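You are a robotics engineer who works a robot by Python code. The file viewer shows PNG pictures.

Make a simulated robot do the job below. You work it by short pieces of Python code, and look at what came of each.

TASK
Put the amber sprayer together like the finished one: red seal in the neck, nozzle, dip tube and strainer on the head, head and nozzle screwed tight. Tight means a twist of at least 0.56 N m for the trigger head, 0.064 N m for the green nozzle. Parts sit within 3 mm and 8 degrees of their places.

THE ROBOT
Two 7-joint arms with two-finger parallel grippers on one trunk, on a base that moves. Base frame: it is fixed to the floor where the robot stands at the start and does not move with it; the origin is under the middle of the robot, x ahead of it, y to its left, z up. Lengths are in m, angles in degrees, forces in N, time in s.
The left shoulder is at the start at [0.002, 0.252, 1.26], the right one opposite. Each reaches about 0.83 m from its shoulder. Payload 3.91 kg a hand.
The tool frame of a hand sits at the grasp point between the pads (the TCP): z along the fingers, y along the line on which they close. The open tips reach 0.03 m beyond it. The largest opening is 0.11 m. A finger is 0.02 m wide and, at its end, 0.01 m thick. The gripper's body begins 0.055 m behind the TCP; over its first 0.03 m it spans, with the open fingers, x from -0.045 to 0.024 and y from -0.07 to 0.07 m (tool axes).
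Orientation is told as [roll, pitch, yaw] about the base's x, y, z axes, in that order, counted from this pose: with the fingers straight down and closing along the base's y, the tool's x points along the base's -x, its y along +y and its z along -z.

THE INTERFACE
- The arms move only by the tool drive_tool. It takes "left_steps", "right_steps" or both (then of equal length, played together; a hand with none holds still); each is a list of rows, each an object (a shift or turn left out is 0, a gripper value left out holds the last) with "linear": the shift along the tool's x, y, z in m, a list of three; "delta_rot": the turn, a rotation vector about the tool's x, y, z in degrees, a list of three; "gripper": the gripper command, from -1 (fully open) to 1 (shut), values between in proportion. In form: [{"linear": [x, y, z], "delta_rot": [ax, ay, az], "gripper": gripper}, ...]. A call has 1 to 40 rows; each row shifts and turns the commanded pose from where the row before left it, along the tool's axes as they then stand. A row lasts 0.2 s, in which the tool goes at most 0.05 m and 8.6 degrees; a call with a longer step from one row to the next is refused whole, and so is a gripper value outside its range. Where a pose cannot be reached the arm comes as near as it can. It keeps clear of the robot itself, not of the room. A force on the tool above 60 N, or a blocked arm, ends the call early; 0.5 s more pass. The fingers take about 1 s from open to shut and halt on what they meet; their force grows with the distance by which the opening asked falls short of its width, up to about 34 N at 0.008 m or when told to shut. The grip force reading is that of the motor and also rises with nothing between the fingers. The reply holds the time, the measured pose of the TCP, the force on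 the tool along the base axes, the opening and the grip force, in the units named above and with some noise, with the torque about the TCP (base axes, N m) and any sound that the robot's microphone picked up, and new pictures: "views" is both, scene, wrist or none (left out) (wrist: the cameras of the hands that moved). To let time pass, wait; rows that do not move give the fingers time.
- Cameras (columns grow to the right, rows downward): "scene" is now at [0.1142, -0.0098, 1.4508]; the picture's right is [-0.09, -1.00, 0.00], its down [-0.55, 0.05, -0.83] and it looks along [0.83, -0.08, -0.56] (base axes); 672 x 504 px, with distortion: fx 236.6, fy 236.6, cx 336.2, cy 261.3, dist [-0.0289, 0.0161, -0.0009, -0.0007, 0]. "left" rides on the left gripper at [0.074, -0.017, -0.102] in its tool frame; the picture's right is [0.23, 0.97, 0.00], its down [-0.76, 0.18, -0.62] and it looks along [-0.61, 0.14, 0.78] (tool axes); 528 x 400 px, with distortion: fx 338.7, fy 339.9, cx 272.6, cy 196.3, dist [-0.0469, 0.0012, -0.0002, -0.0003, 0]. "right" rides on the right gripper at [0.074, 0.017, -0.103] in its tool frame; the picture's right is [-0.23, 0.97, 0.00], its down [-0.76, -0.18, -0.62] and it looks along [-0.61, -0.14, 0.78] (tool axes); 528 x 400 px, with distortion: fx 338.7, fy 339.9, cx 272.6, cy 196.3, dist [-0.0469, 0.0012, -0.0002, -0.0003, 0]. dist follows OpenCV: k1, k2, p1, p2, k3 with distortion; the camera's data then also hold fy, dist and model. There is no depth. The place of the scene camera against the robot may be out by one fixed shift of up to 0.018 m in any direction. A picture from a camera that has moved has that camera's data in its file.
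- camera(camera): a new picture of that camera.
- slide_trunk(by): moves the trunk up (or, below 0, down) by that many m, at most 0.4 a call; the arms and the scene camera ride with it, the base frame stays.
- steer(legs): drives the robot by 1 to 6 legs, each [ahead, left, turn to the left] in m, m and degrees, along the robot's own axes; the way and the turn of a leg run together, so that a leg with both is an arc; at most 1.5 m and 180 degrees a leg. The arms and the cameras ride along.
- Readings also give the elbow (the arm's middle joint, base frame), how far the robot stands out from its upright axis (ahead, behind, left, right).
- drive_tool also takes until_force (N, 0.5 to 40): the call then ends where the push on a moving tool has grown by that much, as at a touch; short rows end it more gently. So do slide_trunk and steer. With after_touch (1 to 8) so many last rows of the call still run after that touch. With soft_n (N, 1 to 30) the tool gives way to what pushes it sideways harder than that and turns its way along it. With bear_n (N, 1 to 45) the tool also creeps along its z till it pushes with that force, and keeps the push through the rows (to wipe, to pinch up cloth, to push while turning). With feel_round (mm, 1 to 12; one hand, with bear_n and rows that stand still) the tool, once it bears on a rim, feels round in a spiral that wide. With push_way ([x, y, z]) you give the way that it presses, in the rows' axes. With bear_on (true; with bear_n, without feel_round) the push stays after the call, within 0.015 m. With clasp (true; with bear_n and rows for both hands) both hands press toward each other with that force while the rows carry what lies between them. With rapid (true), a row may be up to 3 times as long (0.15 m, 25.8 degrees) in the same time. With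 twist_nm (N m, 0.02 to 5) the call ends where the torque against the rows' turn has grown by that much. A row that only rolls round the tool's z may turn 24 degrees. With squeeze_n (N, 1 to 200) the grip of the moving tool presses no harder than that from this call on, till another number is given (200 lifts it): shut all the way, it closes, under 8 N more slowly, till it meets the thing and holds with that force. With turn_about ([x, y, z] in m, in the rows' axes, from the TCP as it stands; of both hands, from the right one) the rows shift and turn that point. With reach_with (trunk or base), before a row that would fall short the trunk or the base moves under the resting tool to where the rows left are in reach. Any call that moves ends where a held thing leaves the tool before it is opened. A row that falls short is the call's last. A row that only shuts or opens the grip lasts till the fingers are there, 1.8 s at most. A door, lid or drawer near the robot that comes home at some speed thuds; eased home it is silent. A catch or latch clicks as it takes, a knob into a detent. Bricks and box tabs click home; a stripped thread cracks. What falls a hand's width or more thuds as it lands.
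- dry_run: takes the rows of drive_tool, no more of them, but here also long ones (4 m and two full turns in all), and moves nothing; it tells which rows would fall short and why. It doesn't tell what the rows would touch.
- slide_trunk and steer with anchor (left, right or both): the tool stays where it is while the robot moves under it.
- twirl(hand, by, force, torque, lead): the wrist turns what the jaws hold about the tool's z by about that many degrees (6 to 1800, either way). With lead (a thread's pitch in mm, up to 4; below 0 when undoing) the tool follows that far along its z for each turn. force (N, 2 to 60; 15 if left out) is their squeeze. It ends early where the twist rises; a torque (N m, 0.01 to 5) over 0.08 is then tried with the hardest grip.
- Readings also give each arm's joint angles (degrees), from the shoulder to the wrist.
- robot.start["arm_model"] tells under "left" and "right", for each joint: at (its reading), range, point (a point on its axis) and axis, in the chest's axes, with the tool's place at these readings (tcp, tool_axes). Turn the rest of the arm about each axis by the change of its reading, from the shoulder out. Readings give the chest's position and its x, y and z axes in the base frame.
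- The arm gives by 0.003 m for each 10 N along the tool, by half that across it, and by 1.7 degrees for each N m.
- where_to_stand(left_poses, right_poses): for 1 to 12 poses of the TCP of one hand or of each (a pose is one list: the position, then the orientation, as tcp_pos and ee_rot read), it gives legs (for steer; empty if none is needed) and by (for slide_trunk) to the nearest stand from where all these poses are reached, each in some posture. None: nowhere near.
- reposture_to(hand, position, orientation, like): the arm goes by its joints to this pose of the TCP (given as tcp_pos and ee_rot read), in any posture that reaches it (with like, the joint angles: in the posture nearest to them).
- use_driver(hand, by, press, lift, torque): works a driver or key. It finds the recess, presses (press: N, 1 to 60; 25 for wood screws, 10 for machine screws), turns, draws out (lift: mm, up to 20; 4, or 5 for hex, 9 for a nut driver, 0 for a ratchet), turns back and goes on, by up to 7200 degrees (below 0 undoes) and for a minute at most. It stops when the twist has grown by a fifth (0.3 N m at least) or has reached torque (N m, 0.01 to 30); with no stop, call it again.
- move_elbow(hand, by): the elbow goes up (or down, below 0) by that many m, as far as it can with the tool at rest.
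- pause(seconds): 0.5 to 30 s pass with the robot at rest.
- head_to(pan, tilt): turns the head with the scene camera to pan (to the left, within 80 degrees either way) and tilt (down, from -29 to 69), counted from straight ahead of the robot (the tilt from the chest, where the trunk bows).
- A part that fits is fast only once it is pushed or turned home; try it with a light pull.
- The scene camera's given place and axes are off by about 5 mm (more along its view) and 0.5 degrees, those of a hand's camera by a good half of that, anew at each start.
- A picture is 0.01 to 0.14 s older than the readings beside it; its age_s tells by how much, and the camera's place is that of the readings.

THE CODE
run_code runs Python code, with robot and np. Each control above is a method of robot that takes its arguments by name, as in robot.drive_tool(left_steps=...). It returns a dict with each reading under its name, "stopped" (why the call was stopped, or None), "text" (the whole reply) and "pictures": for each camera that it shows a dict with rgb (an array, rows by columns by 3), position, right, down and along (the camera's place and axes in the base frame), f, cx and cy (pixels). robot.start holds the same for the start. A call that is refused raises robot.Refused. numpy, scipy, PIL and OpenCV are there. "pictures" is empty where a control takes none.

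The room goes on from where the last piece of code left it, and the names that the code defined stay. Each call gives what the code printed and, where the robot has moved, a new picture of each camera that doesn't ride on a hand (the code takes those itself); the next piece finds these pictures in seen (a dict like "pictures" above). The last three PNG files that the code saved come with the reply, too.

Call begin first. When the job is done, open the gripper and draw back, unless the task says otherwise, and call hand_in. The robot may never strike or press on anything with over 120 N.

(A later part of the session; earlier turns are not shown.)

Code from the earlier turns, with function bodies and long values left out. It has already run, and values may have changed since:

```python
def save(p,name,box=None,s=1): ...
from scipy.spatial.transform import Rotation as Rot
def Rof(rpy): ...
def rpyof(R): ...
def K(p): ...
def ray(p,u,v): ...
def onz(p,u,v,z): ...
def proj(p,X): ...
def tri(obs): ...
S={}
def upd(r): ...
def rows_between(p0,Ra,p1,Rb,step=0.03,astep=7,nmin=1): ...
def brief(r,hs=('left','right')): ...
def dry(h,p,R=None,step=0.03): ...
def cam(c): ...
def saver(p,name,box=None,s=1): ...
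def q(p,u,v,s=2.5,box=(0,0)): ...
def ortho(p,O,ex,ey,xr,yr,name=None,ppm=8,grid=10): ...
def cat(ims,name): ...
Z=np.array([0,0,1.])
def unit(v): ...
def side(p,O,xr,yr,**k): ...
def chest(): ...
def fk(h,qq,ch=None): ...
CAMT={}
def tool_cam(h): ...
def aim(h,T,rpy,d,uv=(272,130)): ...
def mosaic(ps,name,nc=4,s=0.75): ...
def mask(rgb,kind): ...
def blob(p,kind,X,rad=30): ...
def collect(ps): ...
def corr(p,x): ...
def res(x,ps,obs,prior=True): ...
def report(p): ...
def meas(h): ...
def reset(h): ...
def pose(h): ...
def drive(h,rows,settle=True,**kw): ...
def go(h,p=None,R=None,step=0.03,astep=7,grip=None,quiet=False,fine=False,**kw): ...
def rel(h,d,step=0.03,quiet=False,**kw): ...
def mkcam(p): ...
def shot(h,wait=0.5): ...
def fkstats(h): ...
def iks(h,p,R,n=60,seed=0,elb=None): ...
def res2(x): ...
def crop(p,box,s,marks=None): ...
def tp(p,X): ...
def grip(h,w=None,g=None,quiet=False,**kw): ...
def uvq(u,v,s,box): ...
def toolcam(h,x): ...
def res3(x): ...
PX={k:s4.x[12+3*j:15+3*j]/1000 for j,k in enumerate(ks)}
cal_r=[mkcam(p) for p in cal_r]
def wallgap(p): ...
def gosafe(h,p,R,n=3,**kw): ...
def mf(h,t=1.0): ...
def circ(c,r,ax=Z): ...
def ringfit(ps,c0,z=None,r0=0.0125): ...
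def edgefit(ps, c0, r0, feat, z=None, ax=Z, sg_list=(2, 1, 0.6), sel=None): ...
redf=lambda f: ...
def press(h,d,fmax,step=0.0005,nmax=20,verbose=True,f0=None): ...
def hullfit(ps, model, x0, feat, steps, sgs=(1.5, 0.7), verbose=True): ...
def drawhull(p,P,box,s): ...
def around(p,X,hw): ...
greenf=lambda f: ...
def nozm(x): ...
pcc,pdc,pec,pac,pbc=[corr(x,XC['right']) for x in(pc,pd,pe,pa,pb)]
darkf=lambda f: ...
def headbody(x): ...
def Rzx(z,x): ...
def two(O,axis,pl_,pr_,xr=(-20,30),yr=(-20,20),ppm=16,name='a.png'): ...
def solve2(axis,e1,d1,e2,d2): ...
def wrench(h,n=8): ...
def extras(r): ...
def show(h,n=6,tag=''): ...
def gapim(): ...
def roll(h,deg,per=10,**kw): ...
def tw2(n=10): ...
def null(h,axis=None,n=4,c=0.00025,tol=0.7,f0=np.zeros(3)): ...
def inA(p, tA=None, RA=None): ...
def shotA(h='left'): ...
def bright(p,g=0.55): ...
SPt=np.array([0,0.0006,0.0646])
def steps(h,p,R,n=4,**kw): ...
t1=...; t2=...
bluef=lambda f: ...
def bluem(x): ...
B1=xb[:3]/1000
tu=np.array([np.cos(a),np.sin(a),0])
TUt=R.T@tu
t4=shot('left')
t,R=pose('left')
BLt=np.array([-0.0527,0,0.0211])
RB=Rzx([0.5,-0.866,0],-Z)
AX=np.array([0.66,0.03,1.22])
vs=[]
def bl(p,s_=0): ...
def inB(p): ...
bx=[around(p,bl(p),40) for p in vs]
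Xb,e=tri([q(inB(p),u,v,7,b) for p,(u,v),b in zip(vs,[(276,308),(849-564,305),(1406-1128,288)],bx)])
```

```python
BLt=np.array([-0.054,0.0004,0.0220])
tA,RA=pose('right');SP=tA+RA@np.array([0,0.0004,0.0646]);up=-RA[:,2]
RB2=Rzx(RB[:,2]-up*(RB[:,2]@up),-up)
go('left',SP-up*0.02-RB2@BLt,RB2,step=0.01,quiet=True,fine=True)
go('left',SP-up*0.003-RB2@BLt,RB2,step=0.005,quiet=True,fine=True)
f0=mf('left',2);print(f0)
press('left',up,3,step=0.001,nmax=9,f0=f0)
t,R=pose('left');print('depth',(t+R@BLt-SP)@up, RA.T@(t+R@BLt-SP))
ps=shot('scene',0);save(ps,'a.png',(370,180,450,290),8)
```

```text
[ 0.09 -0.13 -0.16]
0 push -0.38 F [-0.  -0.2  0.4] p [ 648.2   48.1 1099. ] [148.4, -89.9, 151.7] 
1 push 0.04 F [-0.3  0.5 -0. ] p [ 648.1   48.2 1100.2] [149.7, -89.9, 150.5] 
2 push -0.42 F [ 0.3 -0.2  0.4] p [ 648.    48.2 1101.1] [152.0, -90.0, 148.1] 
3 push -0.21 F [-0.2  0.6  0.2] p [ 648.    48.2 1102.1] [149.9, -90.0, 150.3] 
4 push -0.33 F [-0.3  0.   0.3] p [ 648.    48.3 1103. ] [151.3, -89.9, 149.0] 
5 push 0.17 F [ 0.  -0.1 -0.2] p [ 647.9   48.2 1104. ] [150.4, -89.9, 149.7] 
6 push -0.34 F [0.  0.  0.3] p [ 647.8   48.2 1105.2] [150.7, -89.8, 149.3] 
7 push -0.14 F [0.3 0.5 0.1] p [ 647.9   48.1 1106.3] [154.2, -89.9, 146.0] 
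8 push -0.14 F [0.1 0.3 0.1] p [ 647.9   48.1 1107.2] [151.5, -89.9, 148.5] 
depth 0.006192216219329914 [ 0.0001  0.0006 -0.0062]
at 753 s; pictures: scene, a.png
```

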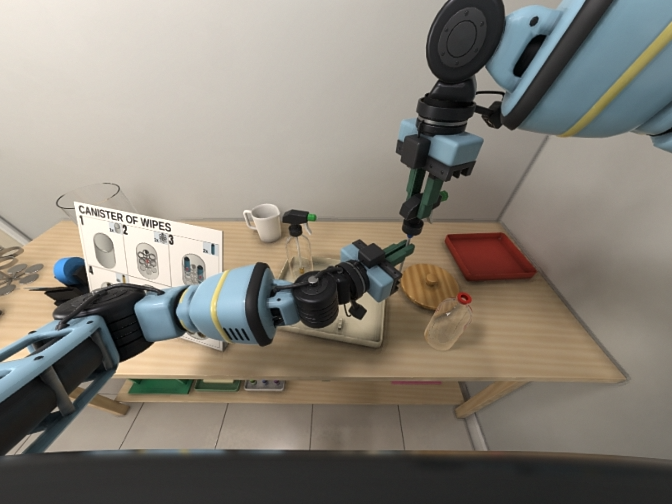

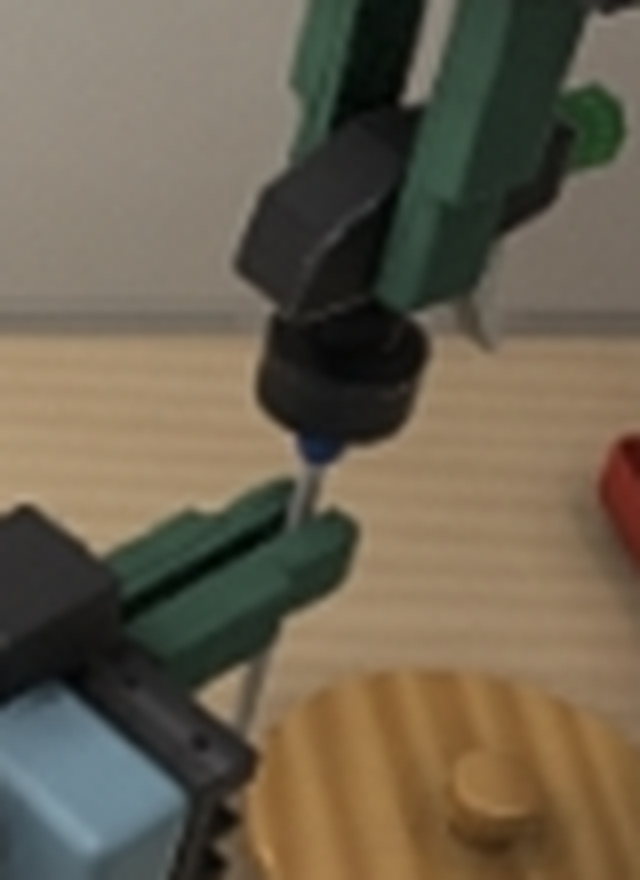

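```python
def press2(h,d,fmax,step,nmax,f0,ref):
    d=unit(d)
    for i in range(nmax):
        r=rel(h,d*step,quiet=True);ex=extras(r);r2=upd(robot.pause(seconds=0.6));f=np.array(r2[h+'_mean force'])-f0;ex.update(extras(r2))
        print(i,'push',round(-f@d,2),'side',(f-d*(f@d)).round(1),'depth',round(ref(),1),ex)
        if -f@d>fmax or r['stopped']: break
def depth():
    tl,_,_=fk('left',S['left_joint angles']);tr,_,_=fk('right',S['right_joint angles'])
    tl=0.6*tl+0.4*np.array(S['left_tcp_pos']);tr=0.6*tr+0.4*np.array(S['right_tcp_pos'])
    return 1000*((tl+pose('left')[1]@BLt)-(tr+pose('right')[1]@SPt))@up
press2('left',up,12,0.001,14,f0,depth)
```

```text
0 push -0.11 side [-0.3  0.1  0. ] depth 6.0 {}
1 push -0.29 side [-0.   0.4 -0. ] depth 6.1 {}
2 push 0.04 side [-0.5  0.2 -0. ] depth 7.0 {}
3 push -0.02 side [-0.3  0.1  0. ] depth 8.3 {}
4 push 0.14 side [-0.   0.4 -0. ] depth 9.4 {}
5 push -0.07 side [-0.3  0.3 -0. ] depth 10.0 {}
6 push 1.2 side [ 0.4  0.4 -0. ] depth 10.9 {'heard': 'snap'}
7 push 4.0 side [ 0.5  0.7 -0. ] depth 10.1 {}
8 push 5.62 side [ 0.2  0.5 -0. ] depth 10.3 {}
9 push 6.0 side [ 0.3  0.8 -0. ] depth 10.4 {}
10 push 8.56 side [-0.   0.5 -0. ] depth 10.8 {}
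11 push 9.18 side [ 0.4  1.3 -0. ] depth 10.2 {}
12 push 11.21 side [-0.   0.7 -0. ] depth 10.2 {}
13 push 12.47 side [ 1.4  1.4 -0. ] depth 11.3 {}
at 767 s; pictures: scene
```

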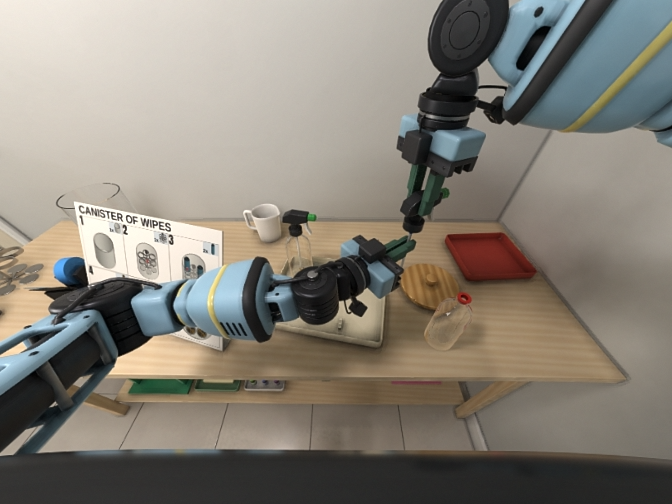

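```python
rel('left',-up*0.006,step=0.002,quiet=True);print(mf('left')-f0)
press2('left',-up,1.5,0.0005,8,f0,depth)
null('left',f0=f0,c=0.0004)
grip('left',0.03)
t,R=pose('left');rel('left',-R[:,2]*0.04,step=0.01,quiet=True)
grip('left',g=-1,quiet=True)
tA,RA=pose('right')
p,R=aim('left',tA+RA@[0,0,0.13],[0,-55,-60],0.25,(272,130));print(p)
go('left',p,R,step=0.02,astep=5,quiet=True);print(S['left_elbow'])
w1=shotA();save(w1,'a.png',None,2)
```

```text
[ 0.68  0.7  -3.65]
0 push -3.16 side [ 0.6  0.1 -0. ] depth 11.1 {}
1 push -2.77 side [ 0.4  0.1 -0. ] depth 10.7 {}
2 push -1.42 side [ 0.5  0.6 -0. ] depth 10.7 {}
3 push -1.55 side [ 0.1  0.  -0. ] depth 10.7 {}
4 push 0.48 side [ 0.6 -0.1 -0. ] depth 10.2 {}
5 push 0.74 side [-0.1  0.1 -0. ] depth 10.2 {}
6 push 2.26 side [ 1.5 -0.3 -0. ] depth 11.3 {}
nulled [-0.6  0.4 -0.2]
t=782.5 stopped=None
 left p=[0.6491, 0.048, 1.1132] rpy=[176.5, -90.0, 123.6] F=[-0.2, -0.7, -0.4] M=[0.02, -0.02, 0.04] w=0.0293 gf=0.0
 {'left_mean force': [-0.23, 0.11, 0.04], 'right_mean force': [0.0, 0.05, -0.62], "left joints allow a turn about the tool's z of": [330.0, -190.0], 'stops so far': 1}
[0.5923 0.1294 1.1264]
[0.5654, 0.5601, 1.287]
at 788 s; pictures: scene, a.png
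```

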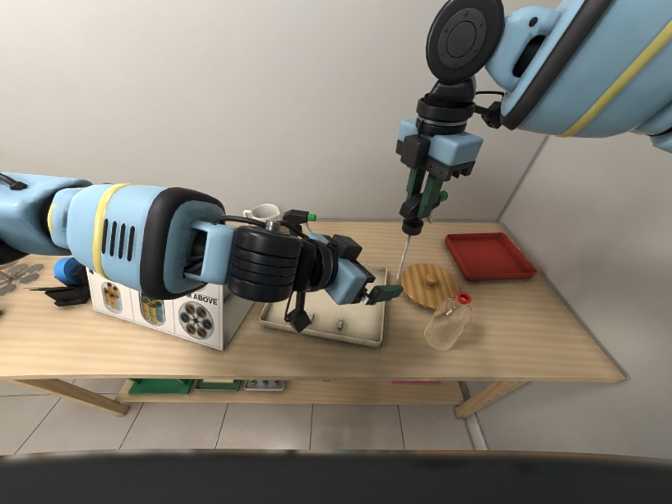

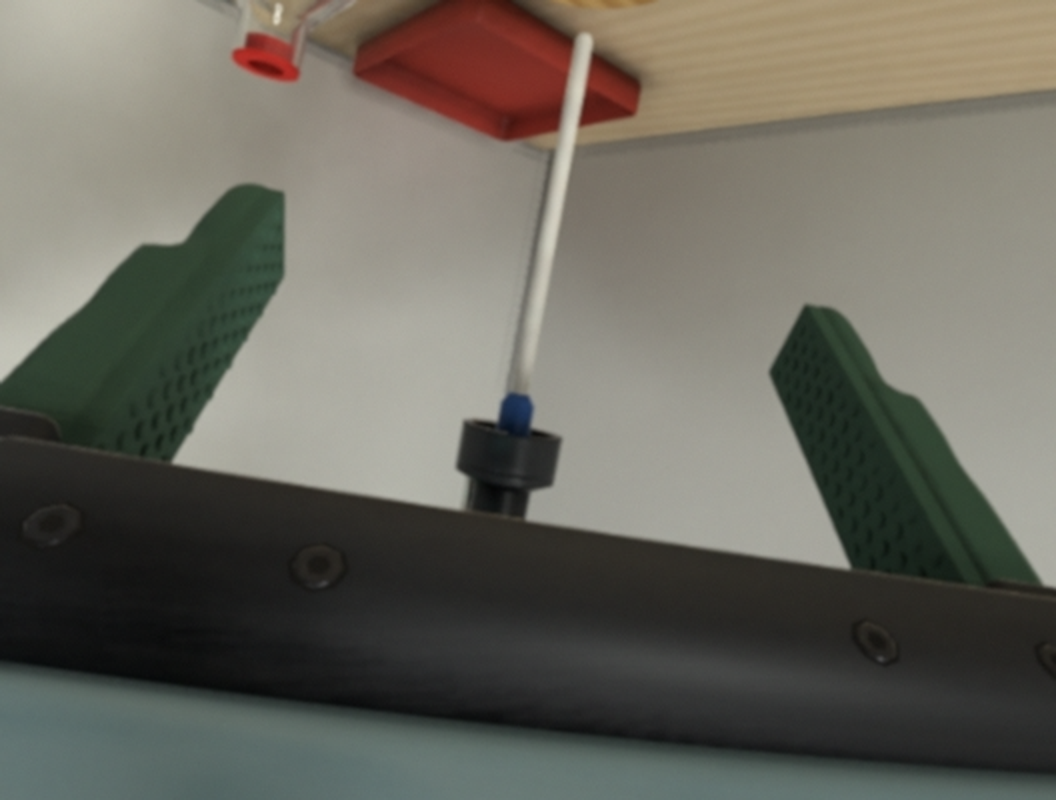

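```python
rel('left',[0,0,-0.015],quiet=True)
ws=[]
for yw in(110,20,-70):
    go('right',AX,[0,0,yw],quiet=True,fine=True);ws.append(shotA())
def sideA(p,O,xr,yr,**k):
    p=inA(p);O=np.array(O,float);d=O-p['position'];d[2]=0;d=unit(d);e=np.cross(d,-Z);print('right axis in A',e.round(2))
    return ortho(p,O,e,-Z,xr,yr,**k)
cat([sideA(p,[0,0,0.069],(-22,22),(-150,20),ppm=6,grid=5) for p in ws]+[side(pec,[0.8395,0.2625,1.0195],(-22,22),(-150,20),ppm=6,grid=5)],'a.png')
print(tri([q(pdc,815,226),q(pec,876,488)]),tri([q(pcc,1112,268),q(pec,786,16)]))
```

```text
right axis in A [ 0.28  0.96 -0.  ]
right axis in A [ 0.96 -0.28  0.  ]
right axis in A [-0.28 -0.96  0.  ]
(array([0.8384, 0.2623, 1.007 ]), [0.0005, 0.0005]) (array([0.8472, 0.2625, 0.8769]), [0.0, 0.0])
at 799 s; pictures: scene, a.png
```

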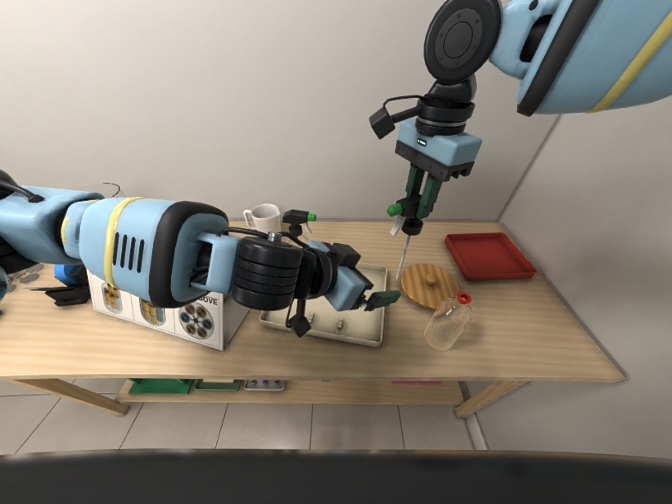

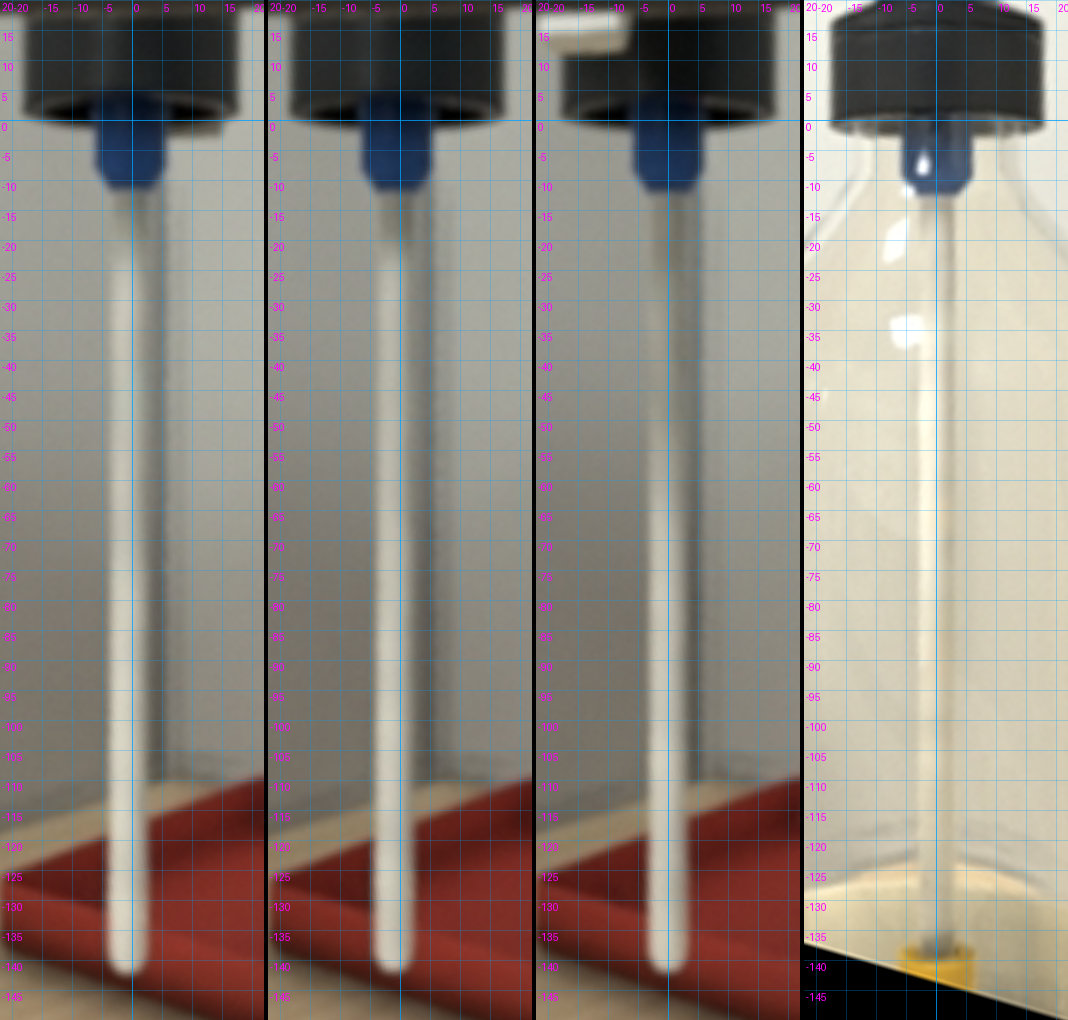

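```python
TTt=np.array([-0.0005,-0.0003,0.2095])
go('right',[0.66,-0.02,1.25],[0,0,60],quiet=True)
steps('left',[0.62,0.24,1.02],[0,-40,-10],3)
go('left',[0.70,0.25,0.92],[0,-40,-10],quiet=True,step=0.015,grip=0.3);y1=shot('left');print(S['left_elbow'])
go('left',[0.715,0.275,0.915],[0,-30,-40],quiet=True,step=0.015);y2=shot('left');print(S['left_elbow'])
yelf=lambda f:100*(f[...,0]-f[...,2])/(f.sum(2)+30)*3
def strm(x):
    cx,cy,z0,z2,r=x;c=np.array([cx,cy,0])/1000
    return np.vstack([circ(c+Z*z0/1000,r/1000)[::5],circ(c+Z*(z2-4.5)/1000,r/1000)[::5],circ(c+Z*z2/1000,0.0038)[::5]])
py=[y1,y2,t1,t2,cal_r[6],cal_r[7],cal_r[8],cal_r[2]]
xs=hullfit(py,strm,[755.3,258.9,854.5,876.5,6],yelf,[1,1,1,1,.5])
xs1=hullfit(py[:2],lambda x:strm(np.r_[x,xs[2:]]),xs[:2],yelf,[1,1])
cat([drawhull(p,strm(xs),around(p,PX['yellow'],28),4) for p in py],'a.png');mosaic([y1,y2],'b.png',2,1.3)
```

```text
elbow [0.5672, 0.5566, 1.2229] [90.3, 30.0, -103.4, 130.2, 35.6, -88.0, 101.7]
[0.5592, 0.5583, 1.1797]
[0.5542, 0.5897, 1.2296]
[755.62 259.05 855.15 874.41   5.63] -219.59
[754.13 259.18] -56.28
at 812 s; pictures: scene, a.png, b.png
```

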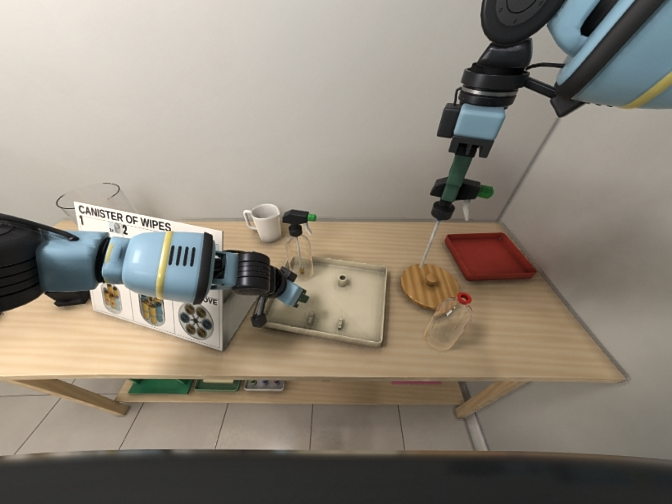

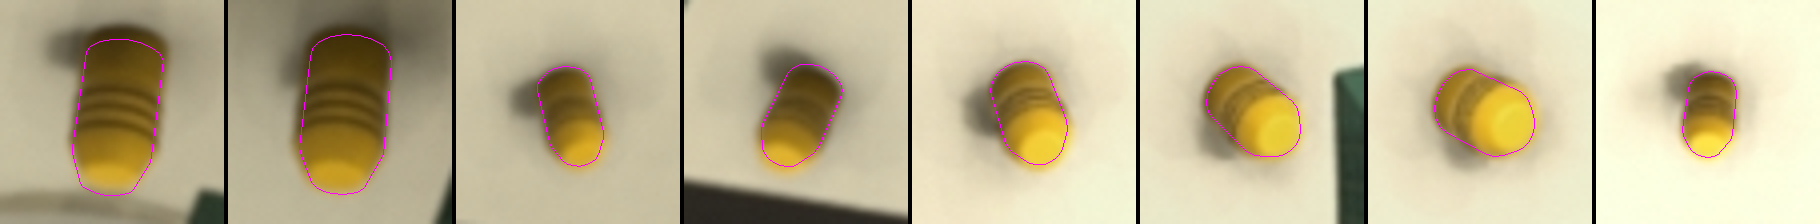

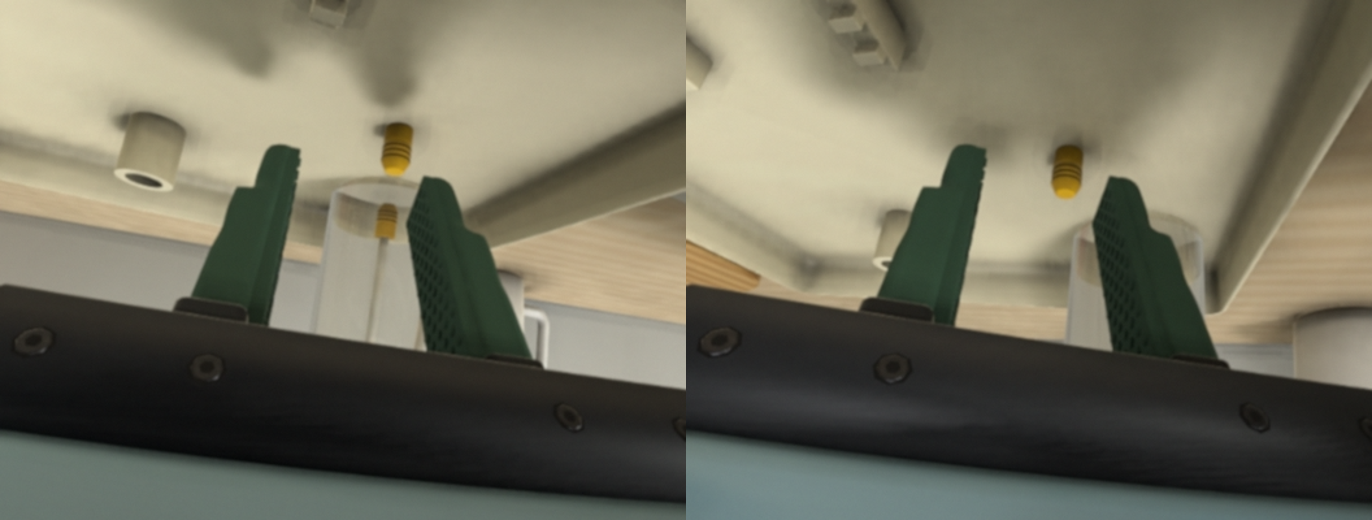

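```python
Ry=Rof([0,-40,-10]);SM=np.array([0.7553,0.2591,0.8545]);SMt=np.array([0.0121,0,0.0323])
grip('left',0.024,quiet=True)
go('left',SM-Ry@SMt-Ry[:,2]*0.03,Ry,step=0.01,fine=True,quiet=True)
y3=shot('left');x_=hullfit([y3],lambda x:strm(np.r_[np.array(xs[:2])+x[0]*Ry[:2,1],xs[2:]]),[0.],yelf,[1])
SM[:2]=(xs[:2]+x_[0]*Ry[:2,1])/1000
r=go('left',SM-Ry@SMt,Ry,step=0.003,until_force=3);go('left',SM-Ry@SMt,Ry,fine=True,quiet=True);print(S['left_elbow'])
y4=shot('left');cat([drawhull(y3,strm(xs),(220,80,330,190),6),drawhull(y4,strm(xs),(220,80,330,190),6)],'a.png')
```

```text
[-0.12] -24.15
t=818.0 stopped=None
 left p=[0.7444, 0.2607, 0.8859] rpy=[0.1, -39.9, -10.3] F=[-0.1, -0.2, -0.3] M=[-0.01, -0.03, -0.02] w=0.0236 gf=0.0
 {"left joints allow a turn about the tool's z of": [300.0, -160.0], 'stops so far': 1}
[0.5545, 0.5527, 1.1675]
at 820 s; pictures: scene, a.png
```

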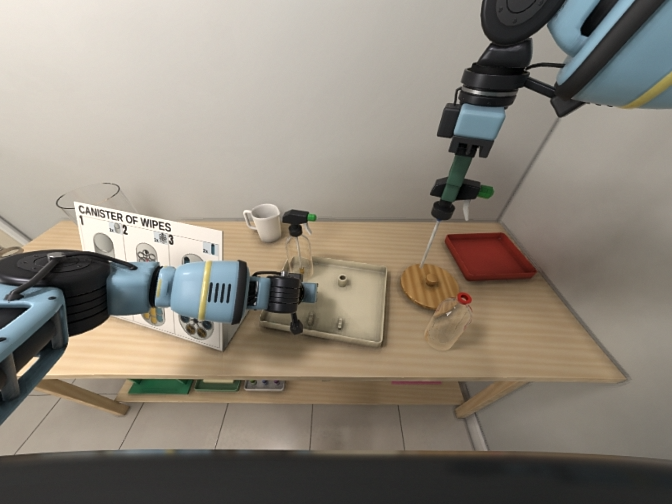

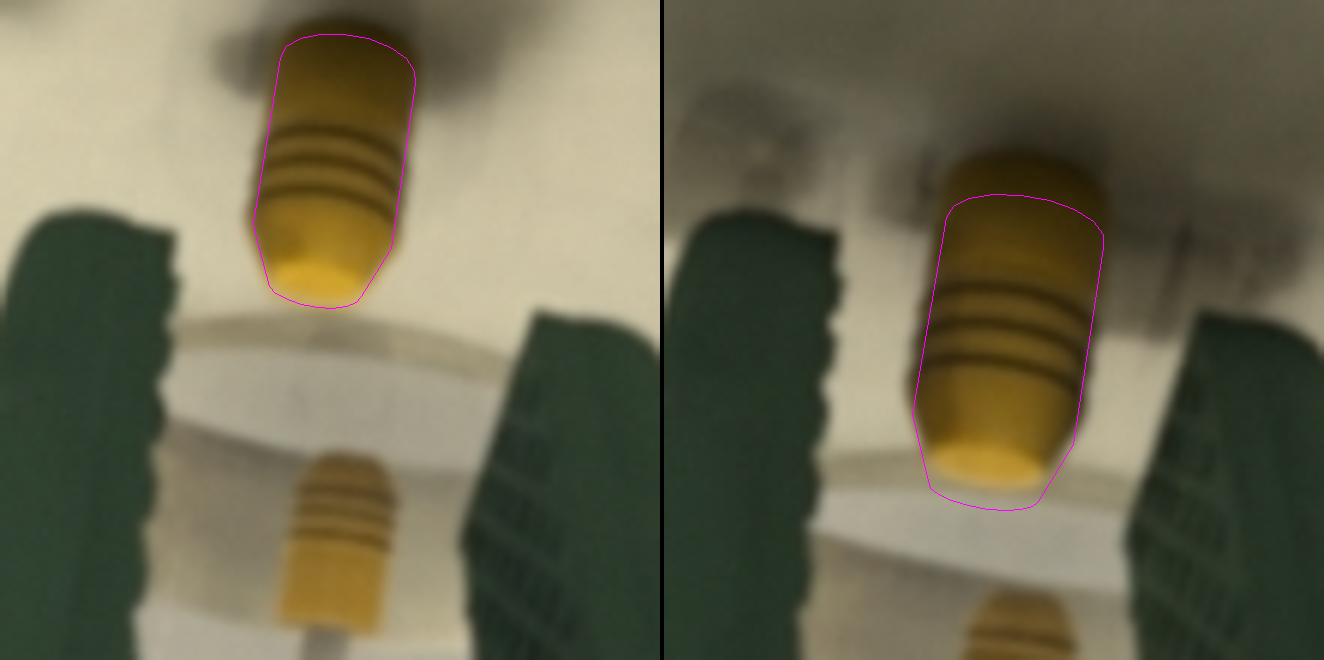

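```python
print(pose('left')[0],fk('left',S['left_joint angles'])[0],S['left_tcp_pos'],y4['rawpos']-pose('left')[1]@CAMT['left'][0])
rel('left',[0,0,-0.0015],quiet=True);print(mf('left'))
grip('left',g=1,squeeze_n=8,quiet=True);grip('left',g=1,squeeze_n=25)
y5=shot('left')
r=rel('left',[0,0,0.02],step=0.002,until_force=6)
rel('left',[-0.05,0,0.06],step=0.015,quiet=True)
y6=shot('left');t,R=pose('left');At=np.array([0.643,0,0.766])
cat([crop(p,(220,80,330,190),6,tp(p,[SMt*1000,SMt*1000-At*21])) for p in(y5,y6)],'a.png')
```

```text
[0.7442 0.2611 0.887 ] [0.7435 0.2616 0.8874] [0.7452, 0.2612, 0.8885] [0.744  0.26   0.8897]
[ 0.22 -0.22  0.24]
t=823.4 stopped=None
 left p=[0.7442, 0.2616, 0.8872] rpy=[-0.1, -39.8, -10.1] F=[-0.7, 0.1, -0.4] M=[0.01, 0.02, 0.02] w=0.0114 gf=21.1
 {'left_mean force': [0.22, 0.03, 0.32], 'right_mean force': [-0.41, -0.28, -0.56], "left joints allow a turn about the tool's z of": [300.0, -160.0], 'stops so far': 1}
t=826.3 stopped=None
 left p=[0.7459, 0.259, 0.9047] rpy=[-0.2, -39.8, -10.1] F=[0.6, 0.7, -0.6] M=[0.02, 0.04, -0.01] w=0.0113 gf=21.4
 {"left joints allow a turn about the tool's z of": [300.0, -160.0], 'stops so far': 1}
at 828 s; pictures: scene, a.png
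```

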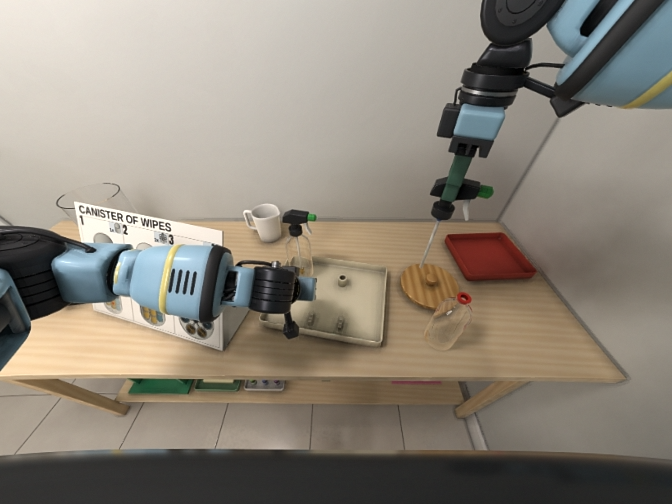

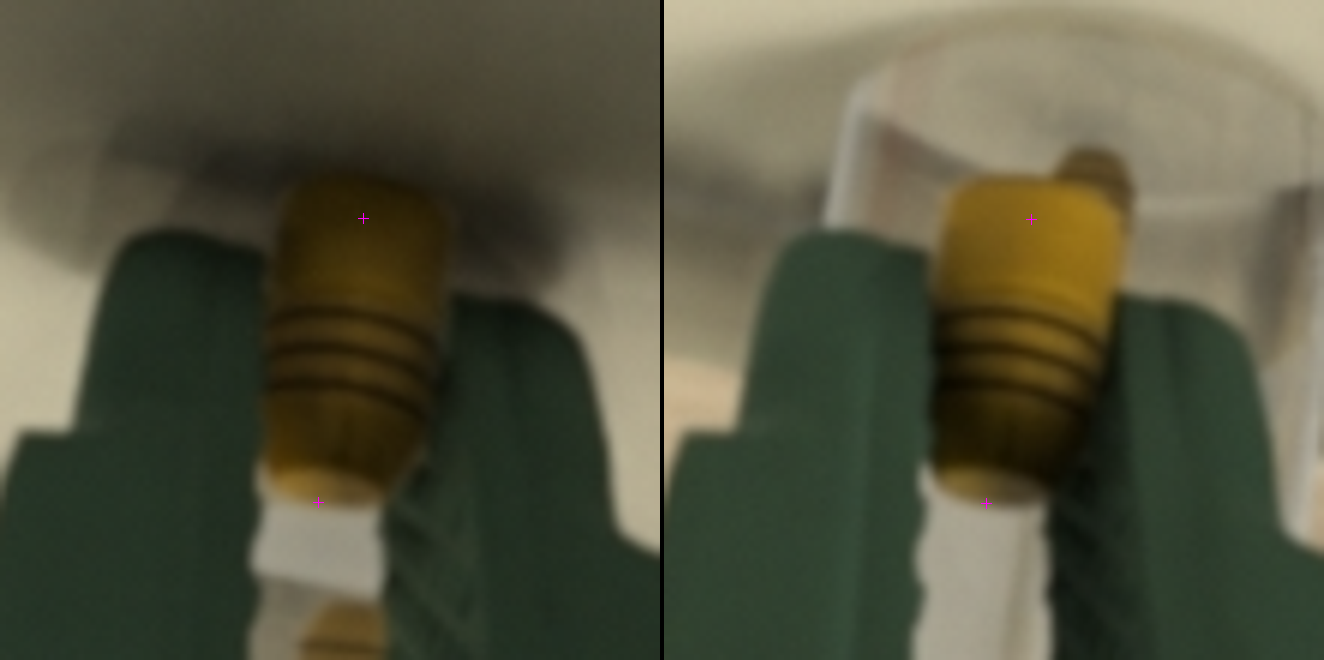

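```python
SMt=SMt+At*0.0007
steps('left',[0.64,0.24,1.08],[0,-55,-40],3)
hd=np.array([0.342,-0.94,0])
steps('left',[0.60,0.2,1.09],Rzx(hd,-Z),3)
r=roll('left',180,10);brief(r,('left',));print(S['left_elbow'],S['left_joint angles'])
steps('right',[0.67,-0.04,1.23],[0,-50,110],5)
v1=shotA();v2=shot('right');v2['B']=pose('left')
tA,RA=pose('right');t,R=pose('left')
cat([crop(v1,(0,0,528,400),1.6,proj(v1,[tA+RA@TTt])),crop(v2,(0,0,528,400),1.6,proj(v2,[tA+RA@TTt,t+R@SMt]))],'a.png')
```

```text
elbow [0.5271, 0.6416, 1.2577] [97.5, 46.1, -106.8, 135.5, 23.5, -55.9, 79.9]
 elbow [0.4483, 0.6765, 1.109] [53.4, 52.0, -75.5, 127.3, -37.4, -8.2, 94.8]
t=839.2 stopped=None
 left p=[0.601, 0.2006, 1.0902] rpy=[163.4, 89.9, -86.9] F=[0.6, -0.9, 0.3] M=[0.01, 0.02, 0.04] w=0.0113 gf=21.1
 {"left joints allow a turn about the tool's z of": [140.0, -360.0], 'stops so far': 1}
[0.5047, 0.6609, 1.2188] [89.2, 49.4, -117.2, 127.1, -72.0, -29.3, -38.9]
 elbow [0.4423, -0.2828, 1.2606] [94.5, 42.2, -69.8, 75.9, 133.7, -96.6, -72.3]
at 845 s; pictures: scene, a.png
```

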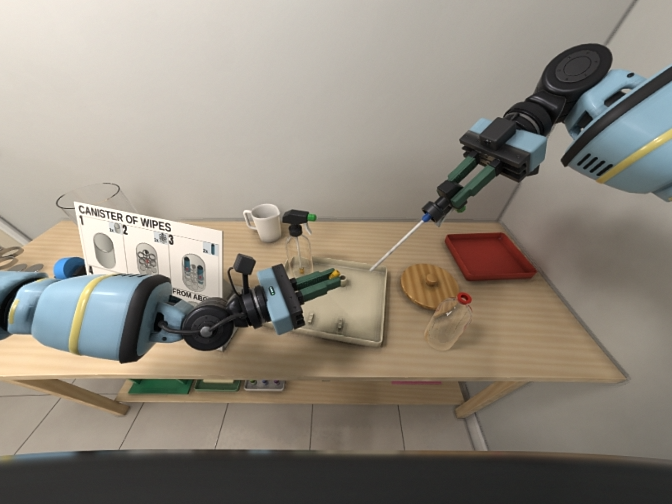

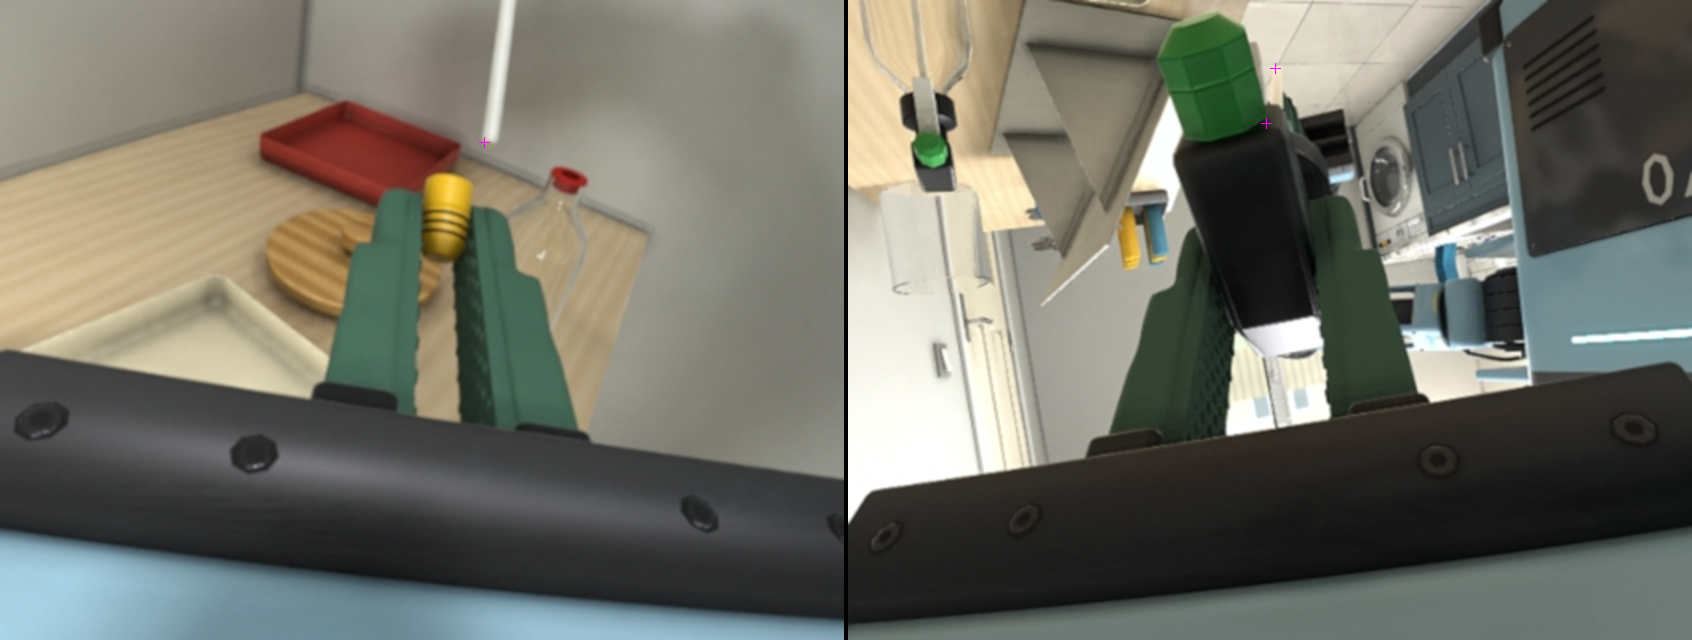

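```python
tA,RA=pose('right');TT=tA+RA@TTt;zA=RA[:,2]
RB=pose('left')[1];RB=Rot.align_vectors([-zA],[RB@At])[0].as_matrix()@RB
ks_=[]
for dy in(0.035,0.015,-0.035):
    if dy<0: go('left',TT+zA*0.02-RB@SMt,RB,step=0.01,quiet=True)
    go('left',TT+RA[:,1]*dy+zA*0.012-RB@SMt,RB,step=0.01,quiet=True,fine=True)
    pL=shotA();pR=shot('right',0);pR['B']=pose('left');ks_.append((pL,pR))
bxl=[around(pL,TT,30) for pL,pR in ks_];print(bxl)
cat([crop(pL,b,8,proj(pL,TT)) for (pL,pR),b in zip(ks_,bxl)],'a.png')
cat([crop(pR,(240,10,340,90),8,proj(pR,[TT,pR['B'][0]+pR['B'][1]@SMt])) for pL,pR in ks_[:2]],'b.png')
```

```text
[(171, 40, 231, 100), (219, 51, 279, 111), (328, 76, 388, 136)]
at 855 s; pictures: scene, a.png, b.png
```

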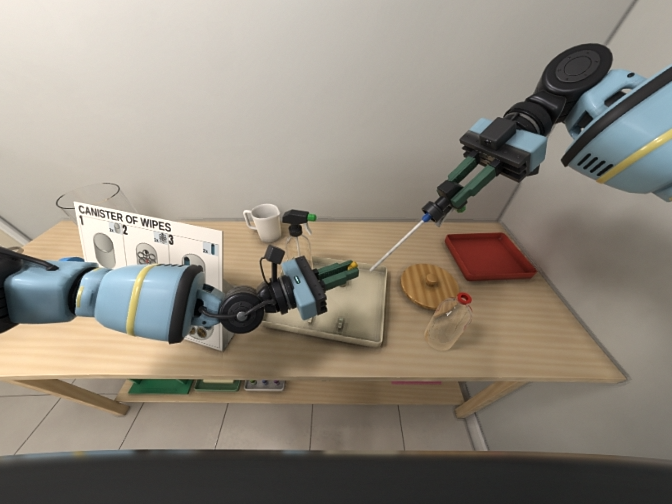

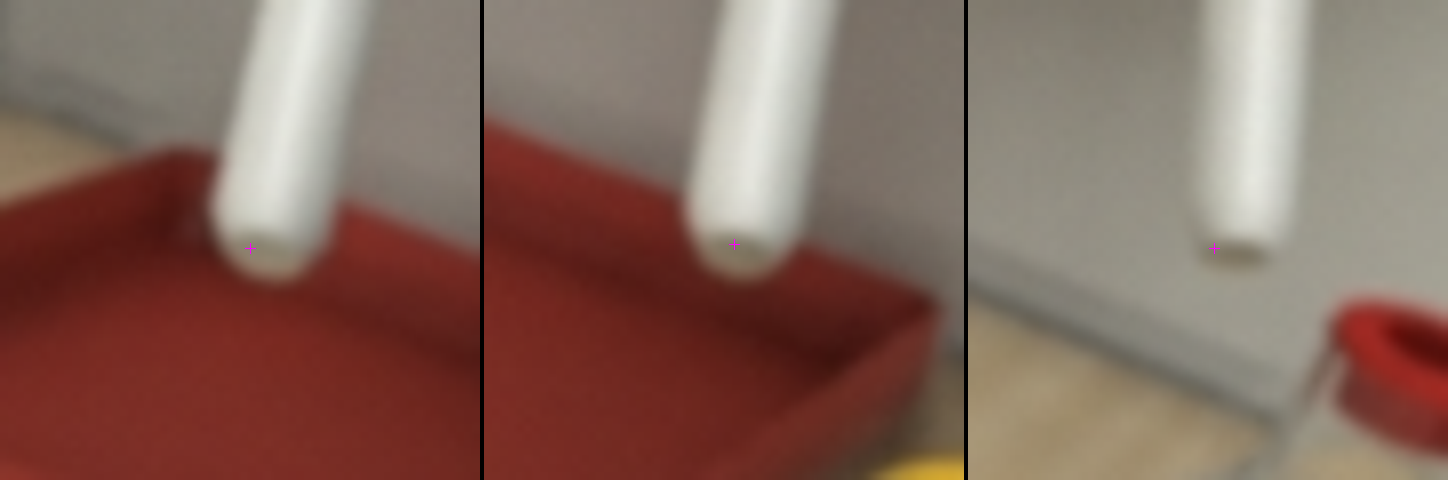

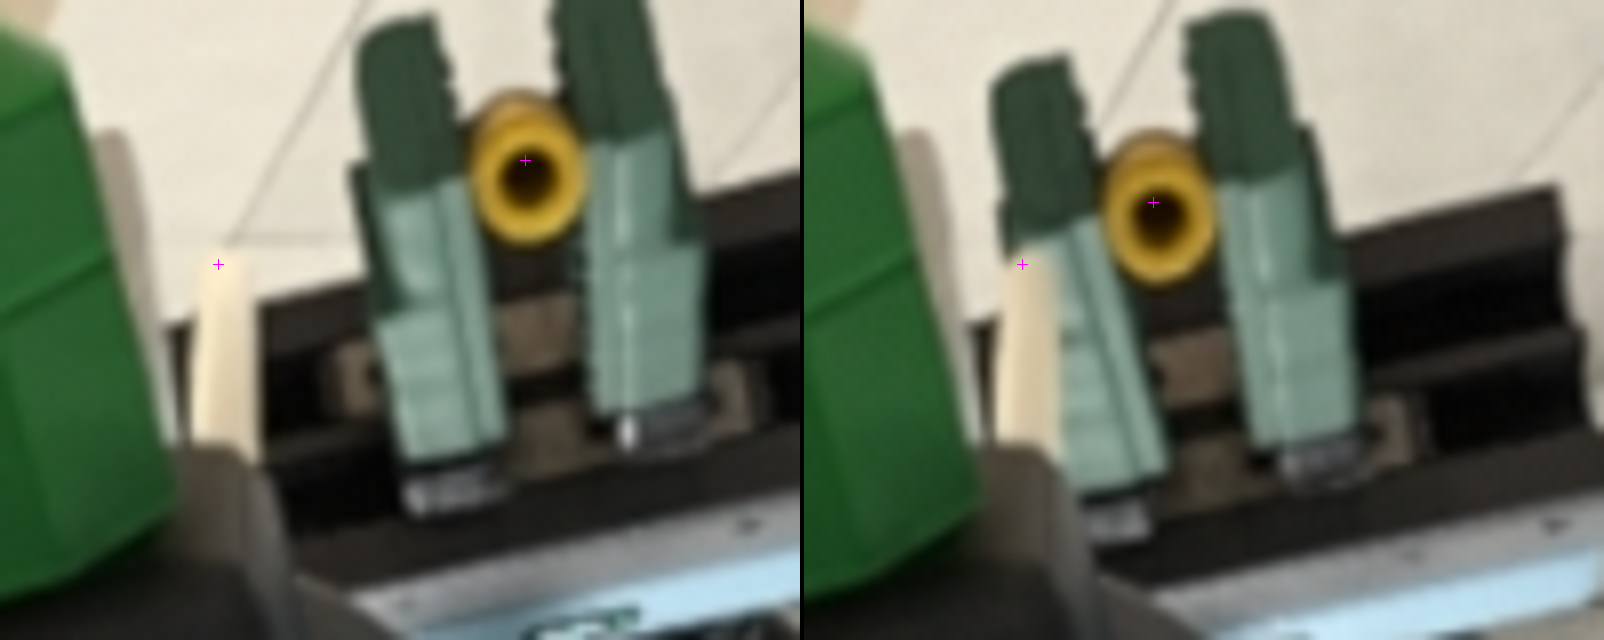

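```python
TT2=TT+RA[:,1]*0.0008+RA[:,0]*0.0008
go('left',TT2+zA*0.012-RB@SMt,RB,step=0.01,quiet=True,fine=True)
go('left',TT2+zA*0.004-RB@SMt,RB,step=0.004,quiet=True,fine=True)
pL=shotA();pR=shot('right',0)
d=TT-pL['position'];d=unit(d-zA*(d@zA));e=np.cross(d,zA);print(e,RA[:,1])
cat([ortho(pL,TT,zA,e,(-20,25),(-15,15),ppm=20,grid=2),crop(pR,(240,15,300,75),10)],'a.png')
```

```text
[ 0.9603  0.2601 -0.1008] [-0.9398 -0.3416  0.0011]
at 859 s; pictures: scene, a.png
```

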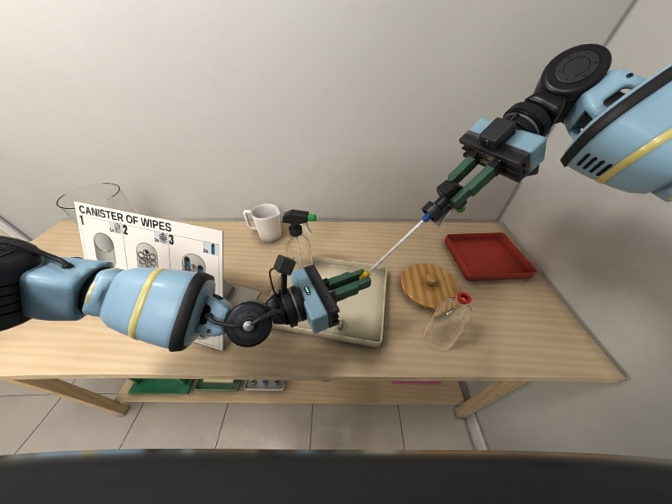

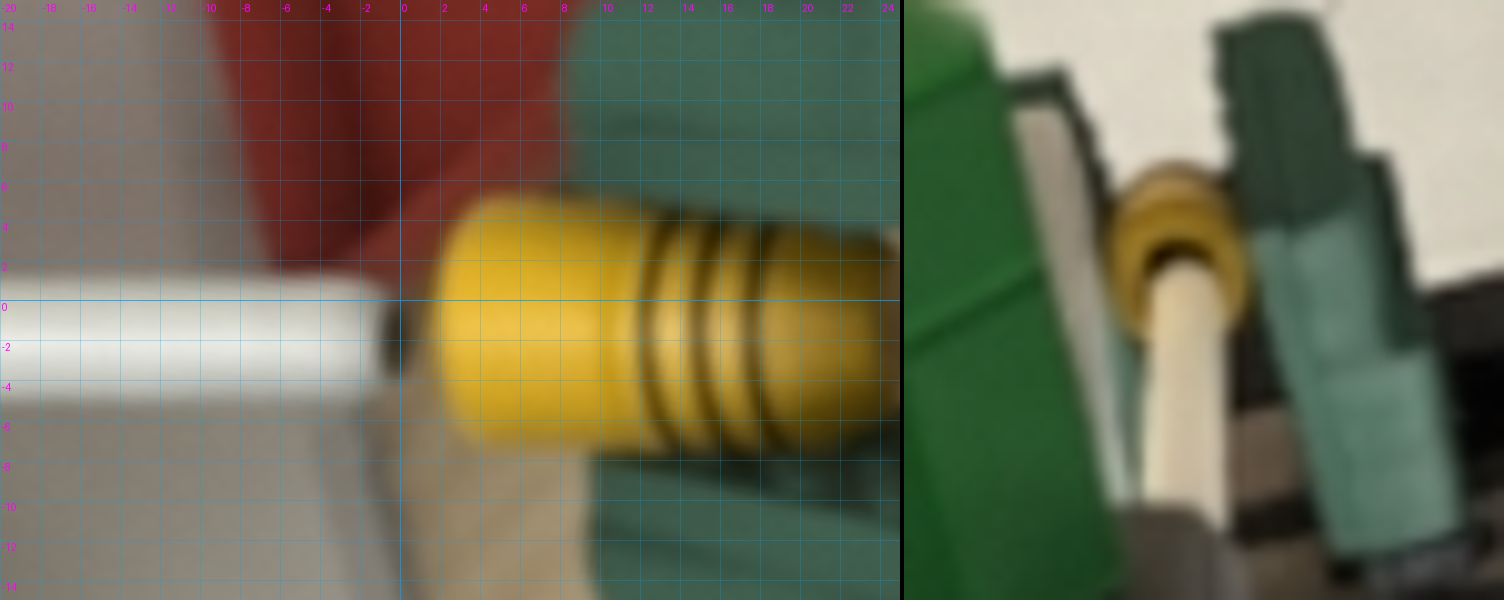

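```python
rel('left',-e*0.0008-RA[:,0]*0.0005,quiet=True)
f0=mf('left',2);print(f0)
def depth():
    tl,_,_=fk('left',S['left_joint angles']);tr,_,_=fk('right',S['right_joint angles'])
    tl=0.6*tl+0.4*np.array(S['left_tcp_pos']);tr=0.6*tr+0.4*np.array(S['right_tcp_pos'])
    return -1000*((tl+pose('left')[1]@SMt)-(tr+pose('right')[1]@TTt))@zA
press2('left',-zA,2.5,0.001,9,f0,depth)
pL=shotA();pR=shot('right',0)
cat([ortho(pL,TT,zA,e,(-20,25),(-15,15),ppm=20,grid=2),crop(pR,(240,15,300,75),10)],'a.png')
```

```text
[ 0.08  0.   -0.23]
0 push -0.08 side [0.2 0.6 0.6] depth -2.7 {}
1 push 0.25 side [ 0.1 -0.1 -0.1] depth -2.1 {}
2 push -0.26 side [0.2 0.2 0.2] depth -0.4 {}
3 push -0.27 side [-0.2  0.2  0.3] depth -0.3 {}
4 push 0.28 side [-0.2  0.2  0.3] depth 0.8 {}
5 push 0.29 side [-0.2  0.1  0.2] depth 1.7 {}
6 push 0.01 side [-0.2  0.1  0.2] depth 1.7 {}
7 push -0.01 side [0.3 0.2 0.1] depth 3.3 {}
8 push -0.0 side [-0.2  0.1  0.1] depth 4.5 {}
at 872 s; pictures: scene, a.png
```

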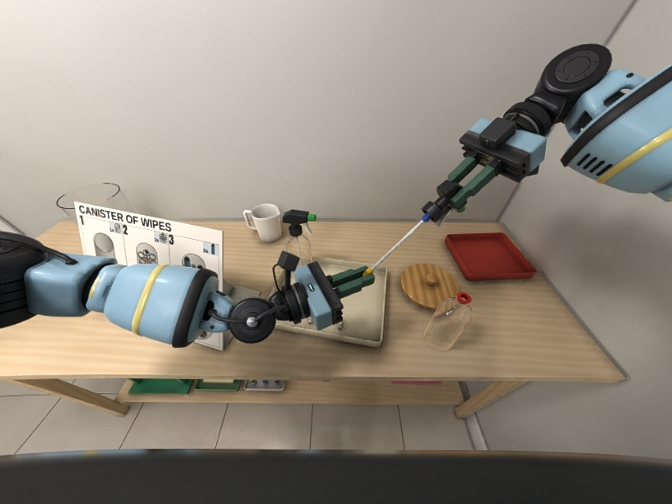

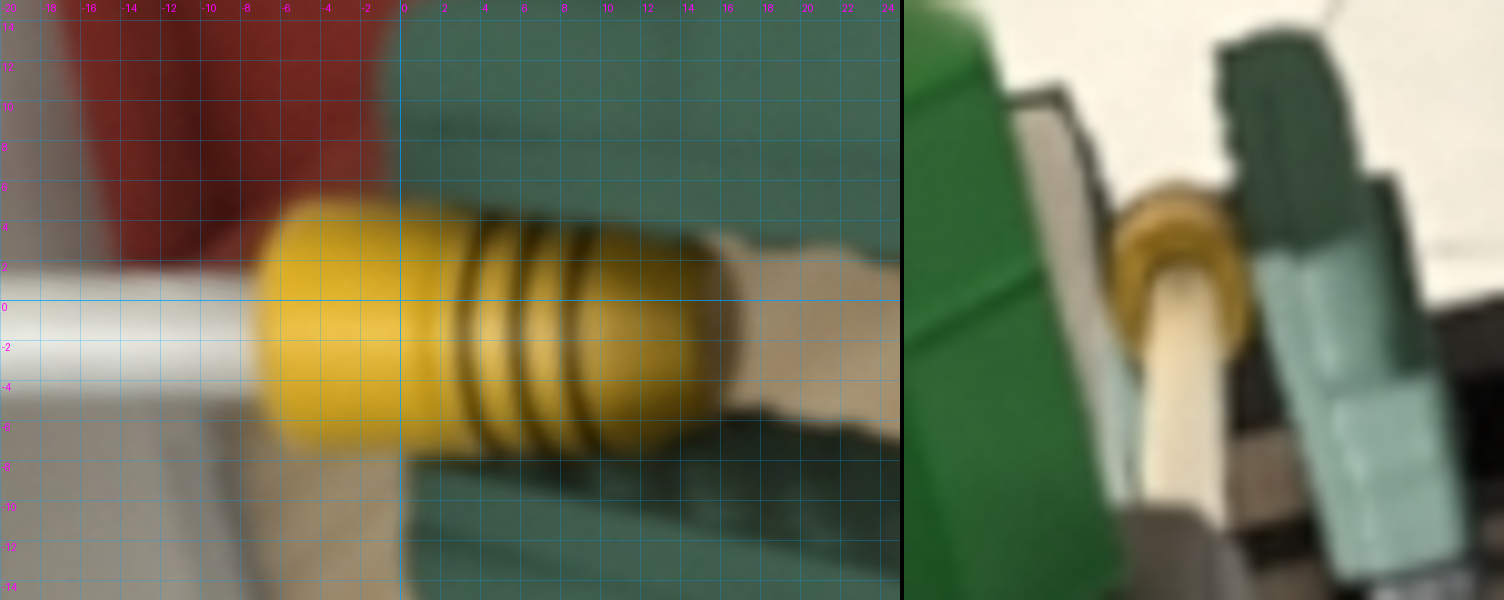

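```python
press2('left',-zA,6,0.001,14,f0,depth)
pL=shotA();pR=shot('right',0)
cat([ortho(pL,TT,zA,e,(-25,20),(-15,15),ppm=20,grid=2),crop(pR,(240,15,300,75),10)],'a.png')
```

```text
0 push 0.02 side [-0.   0.1  0.1] depth 5.0 {}
1 push -0.28 side [-0.2  0.2  0.2] depth 6.5 {}
2 push -0.52 side [-0.1  0.1  0.2] depth 8.3 {'heard': 'snap'}
3 push 0.91 side [-0.2  0.3  0.5] depth 7.8 {}
4 push 1.79 side [-0.7  0.1  0.4] depth 8.1 {}
5 push 3.23 side [-0.4  0.4  0.6] depth 8.3 {}
6 push 4.4 side [-0.4  0.2  0.4] depth 8.7 {}
7 push 5.52 side [-0.8  0.2  0.6] depth 8.6 {}
8 push 6.44 side [-0.5  0.3  0.5] depth 8.7 {}
at 882 s; pictures: scene, a.png
```

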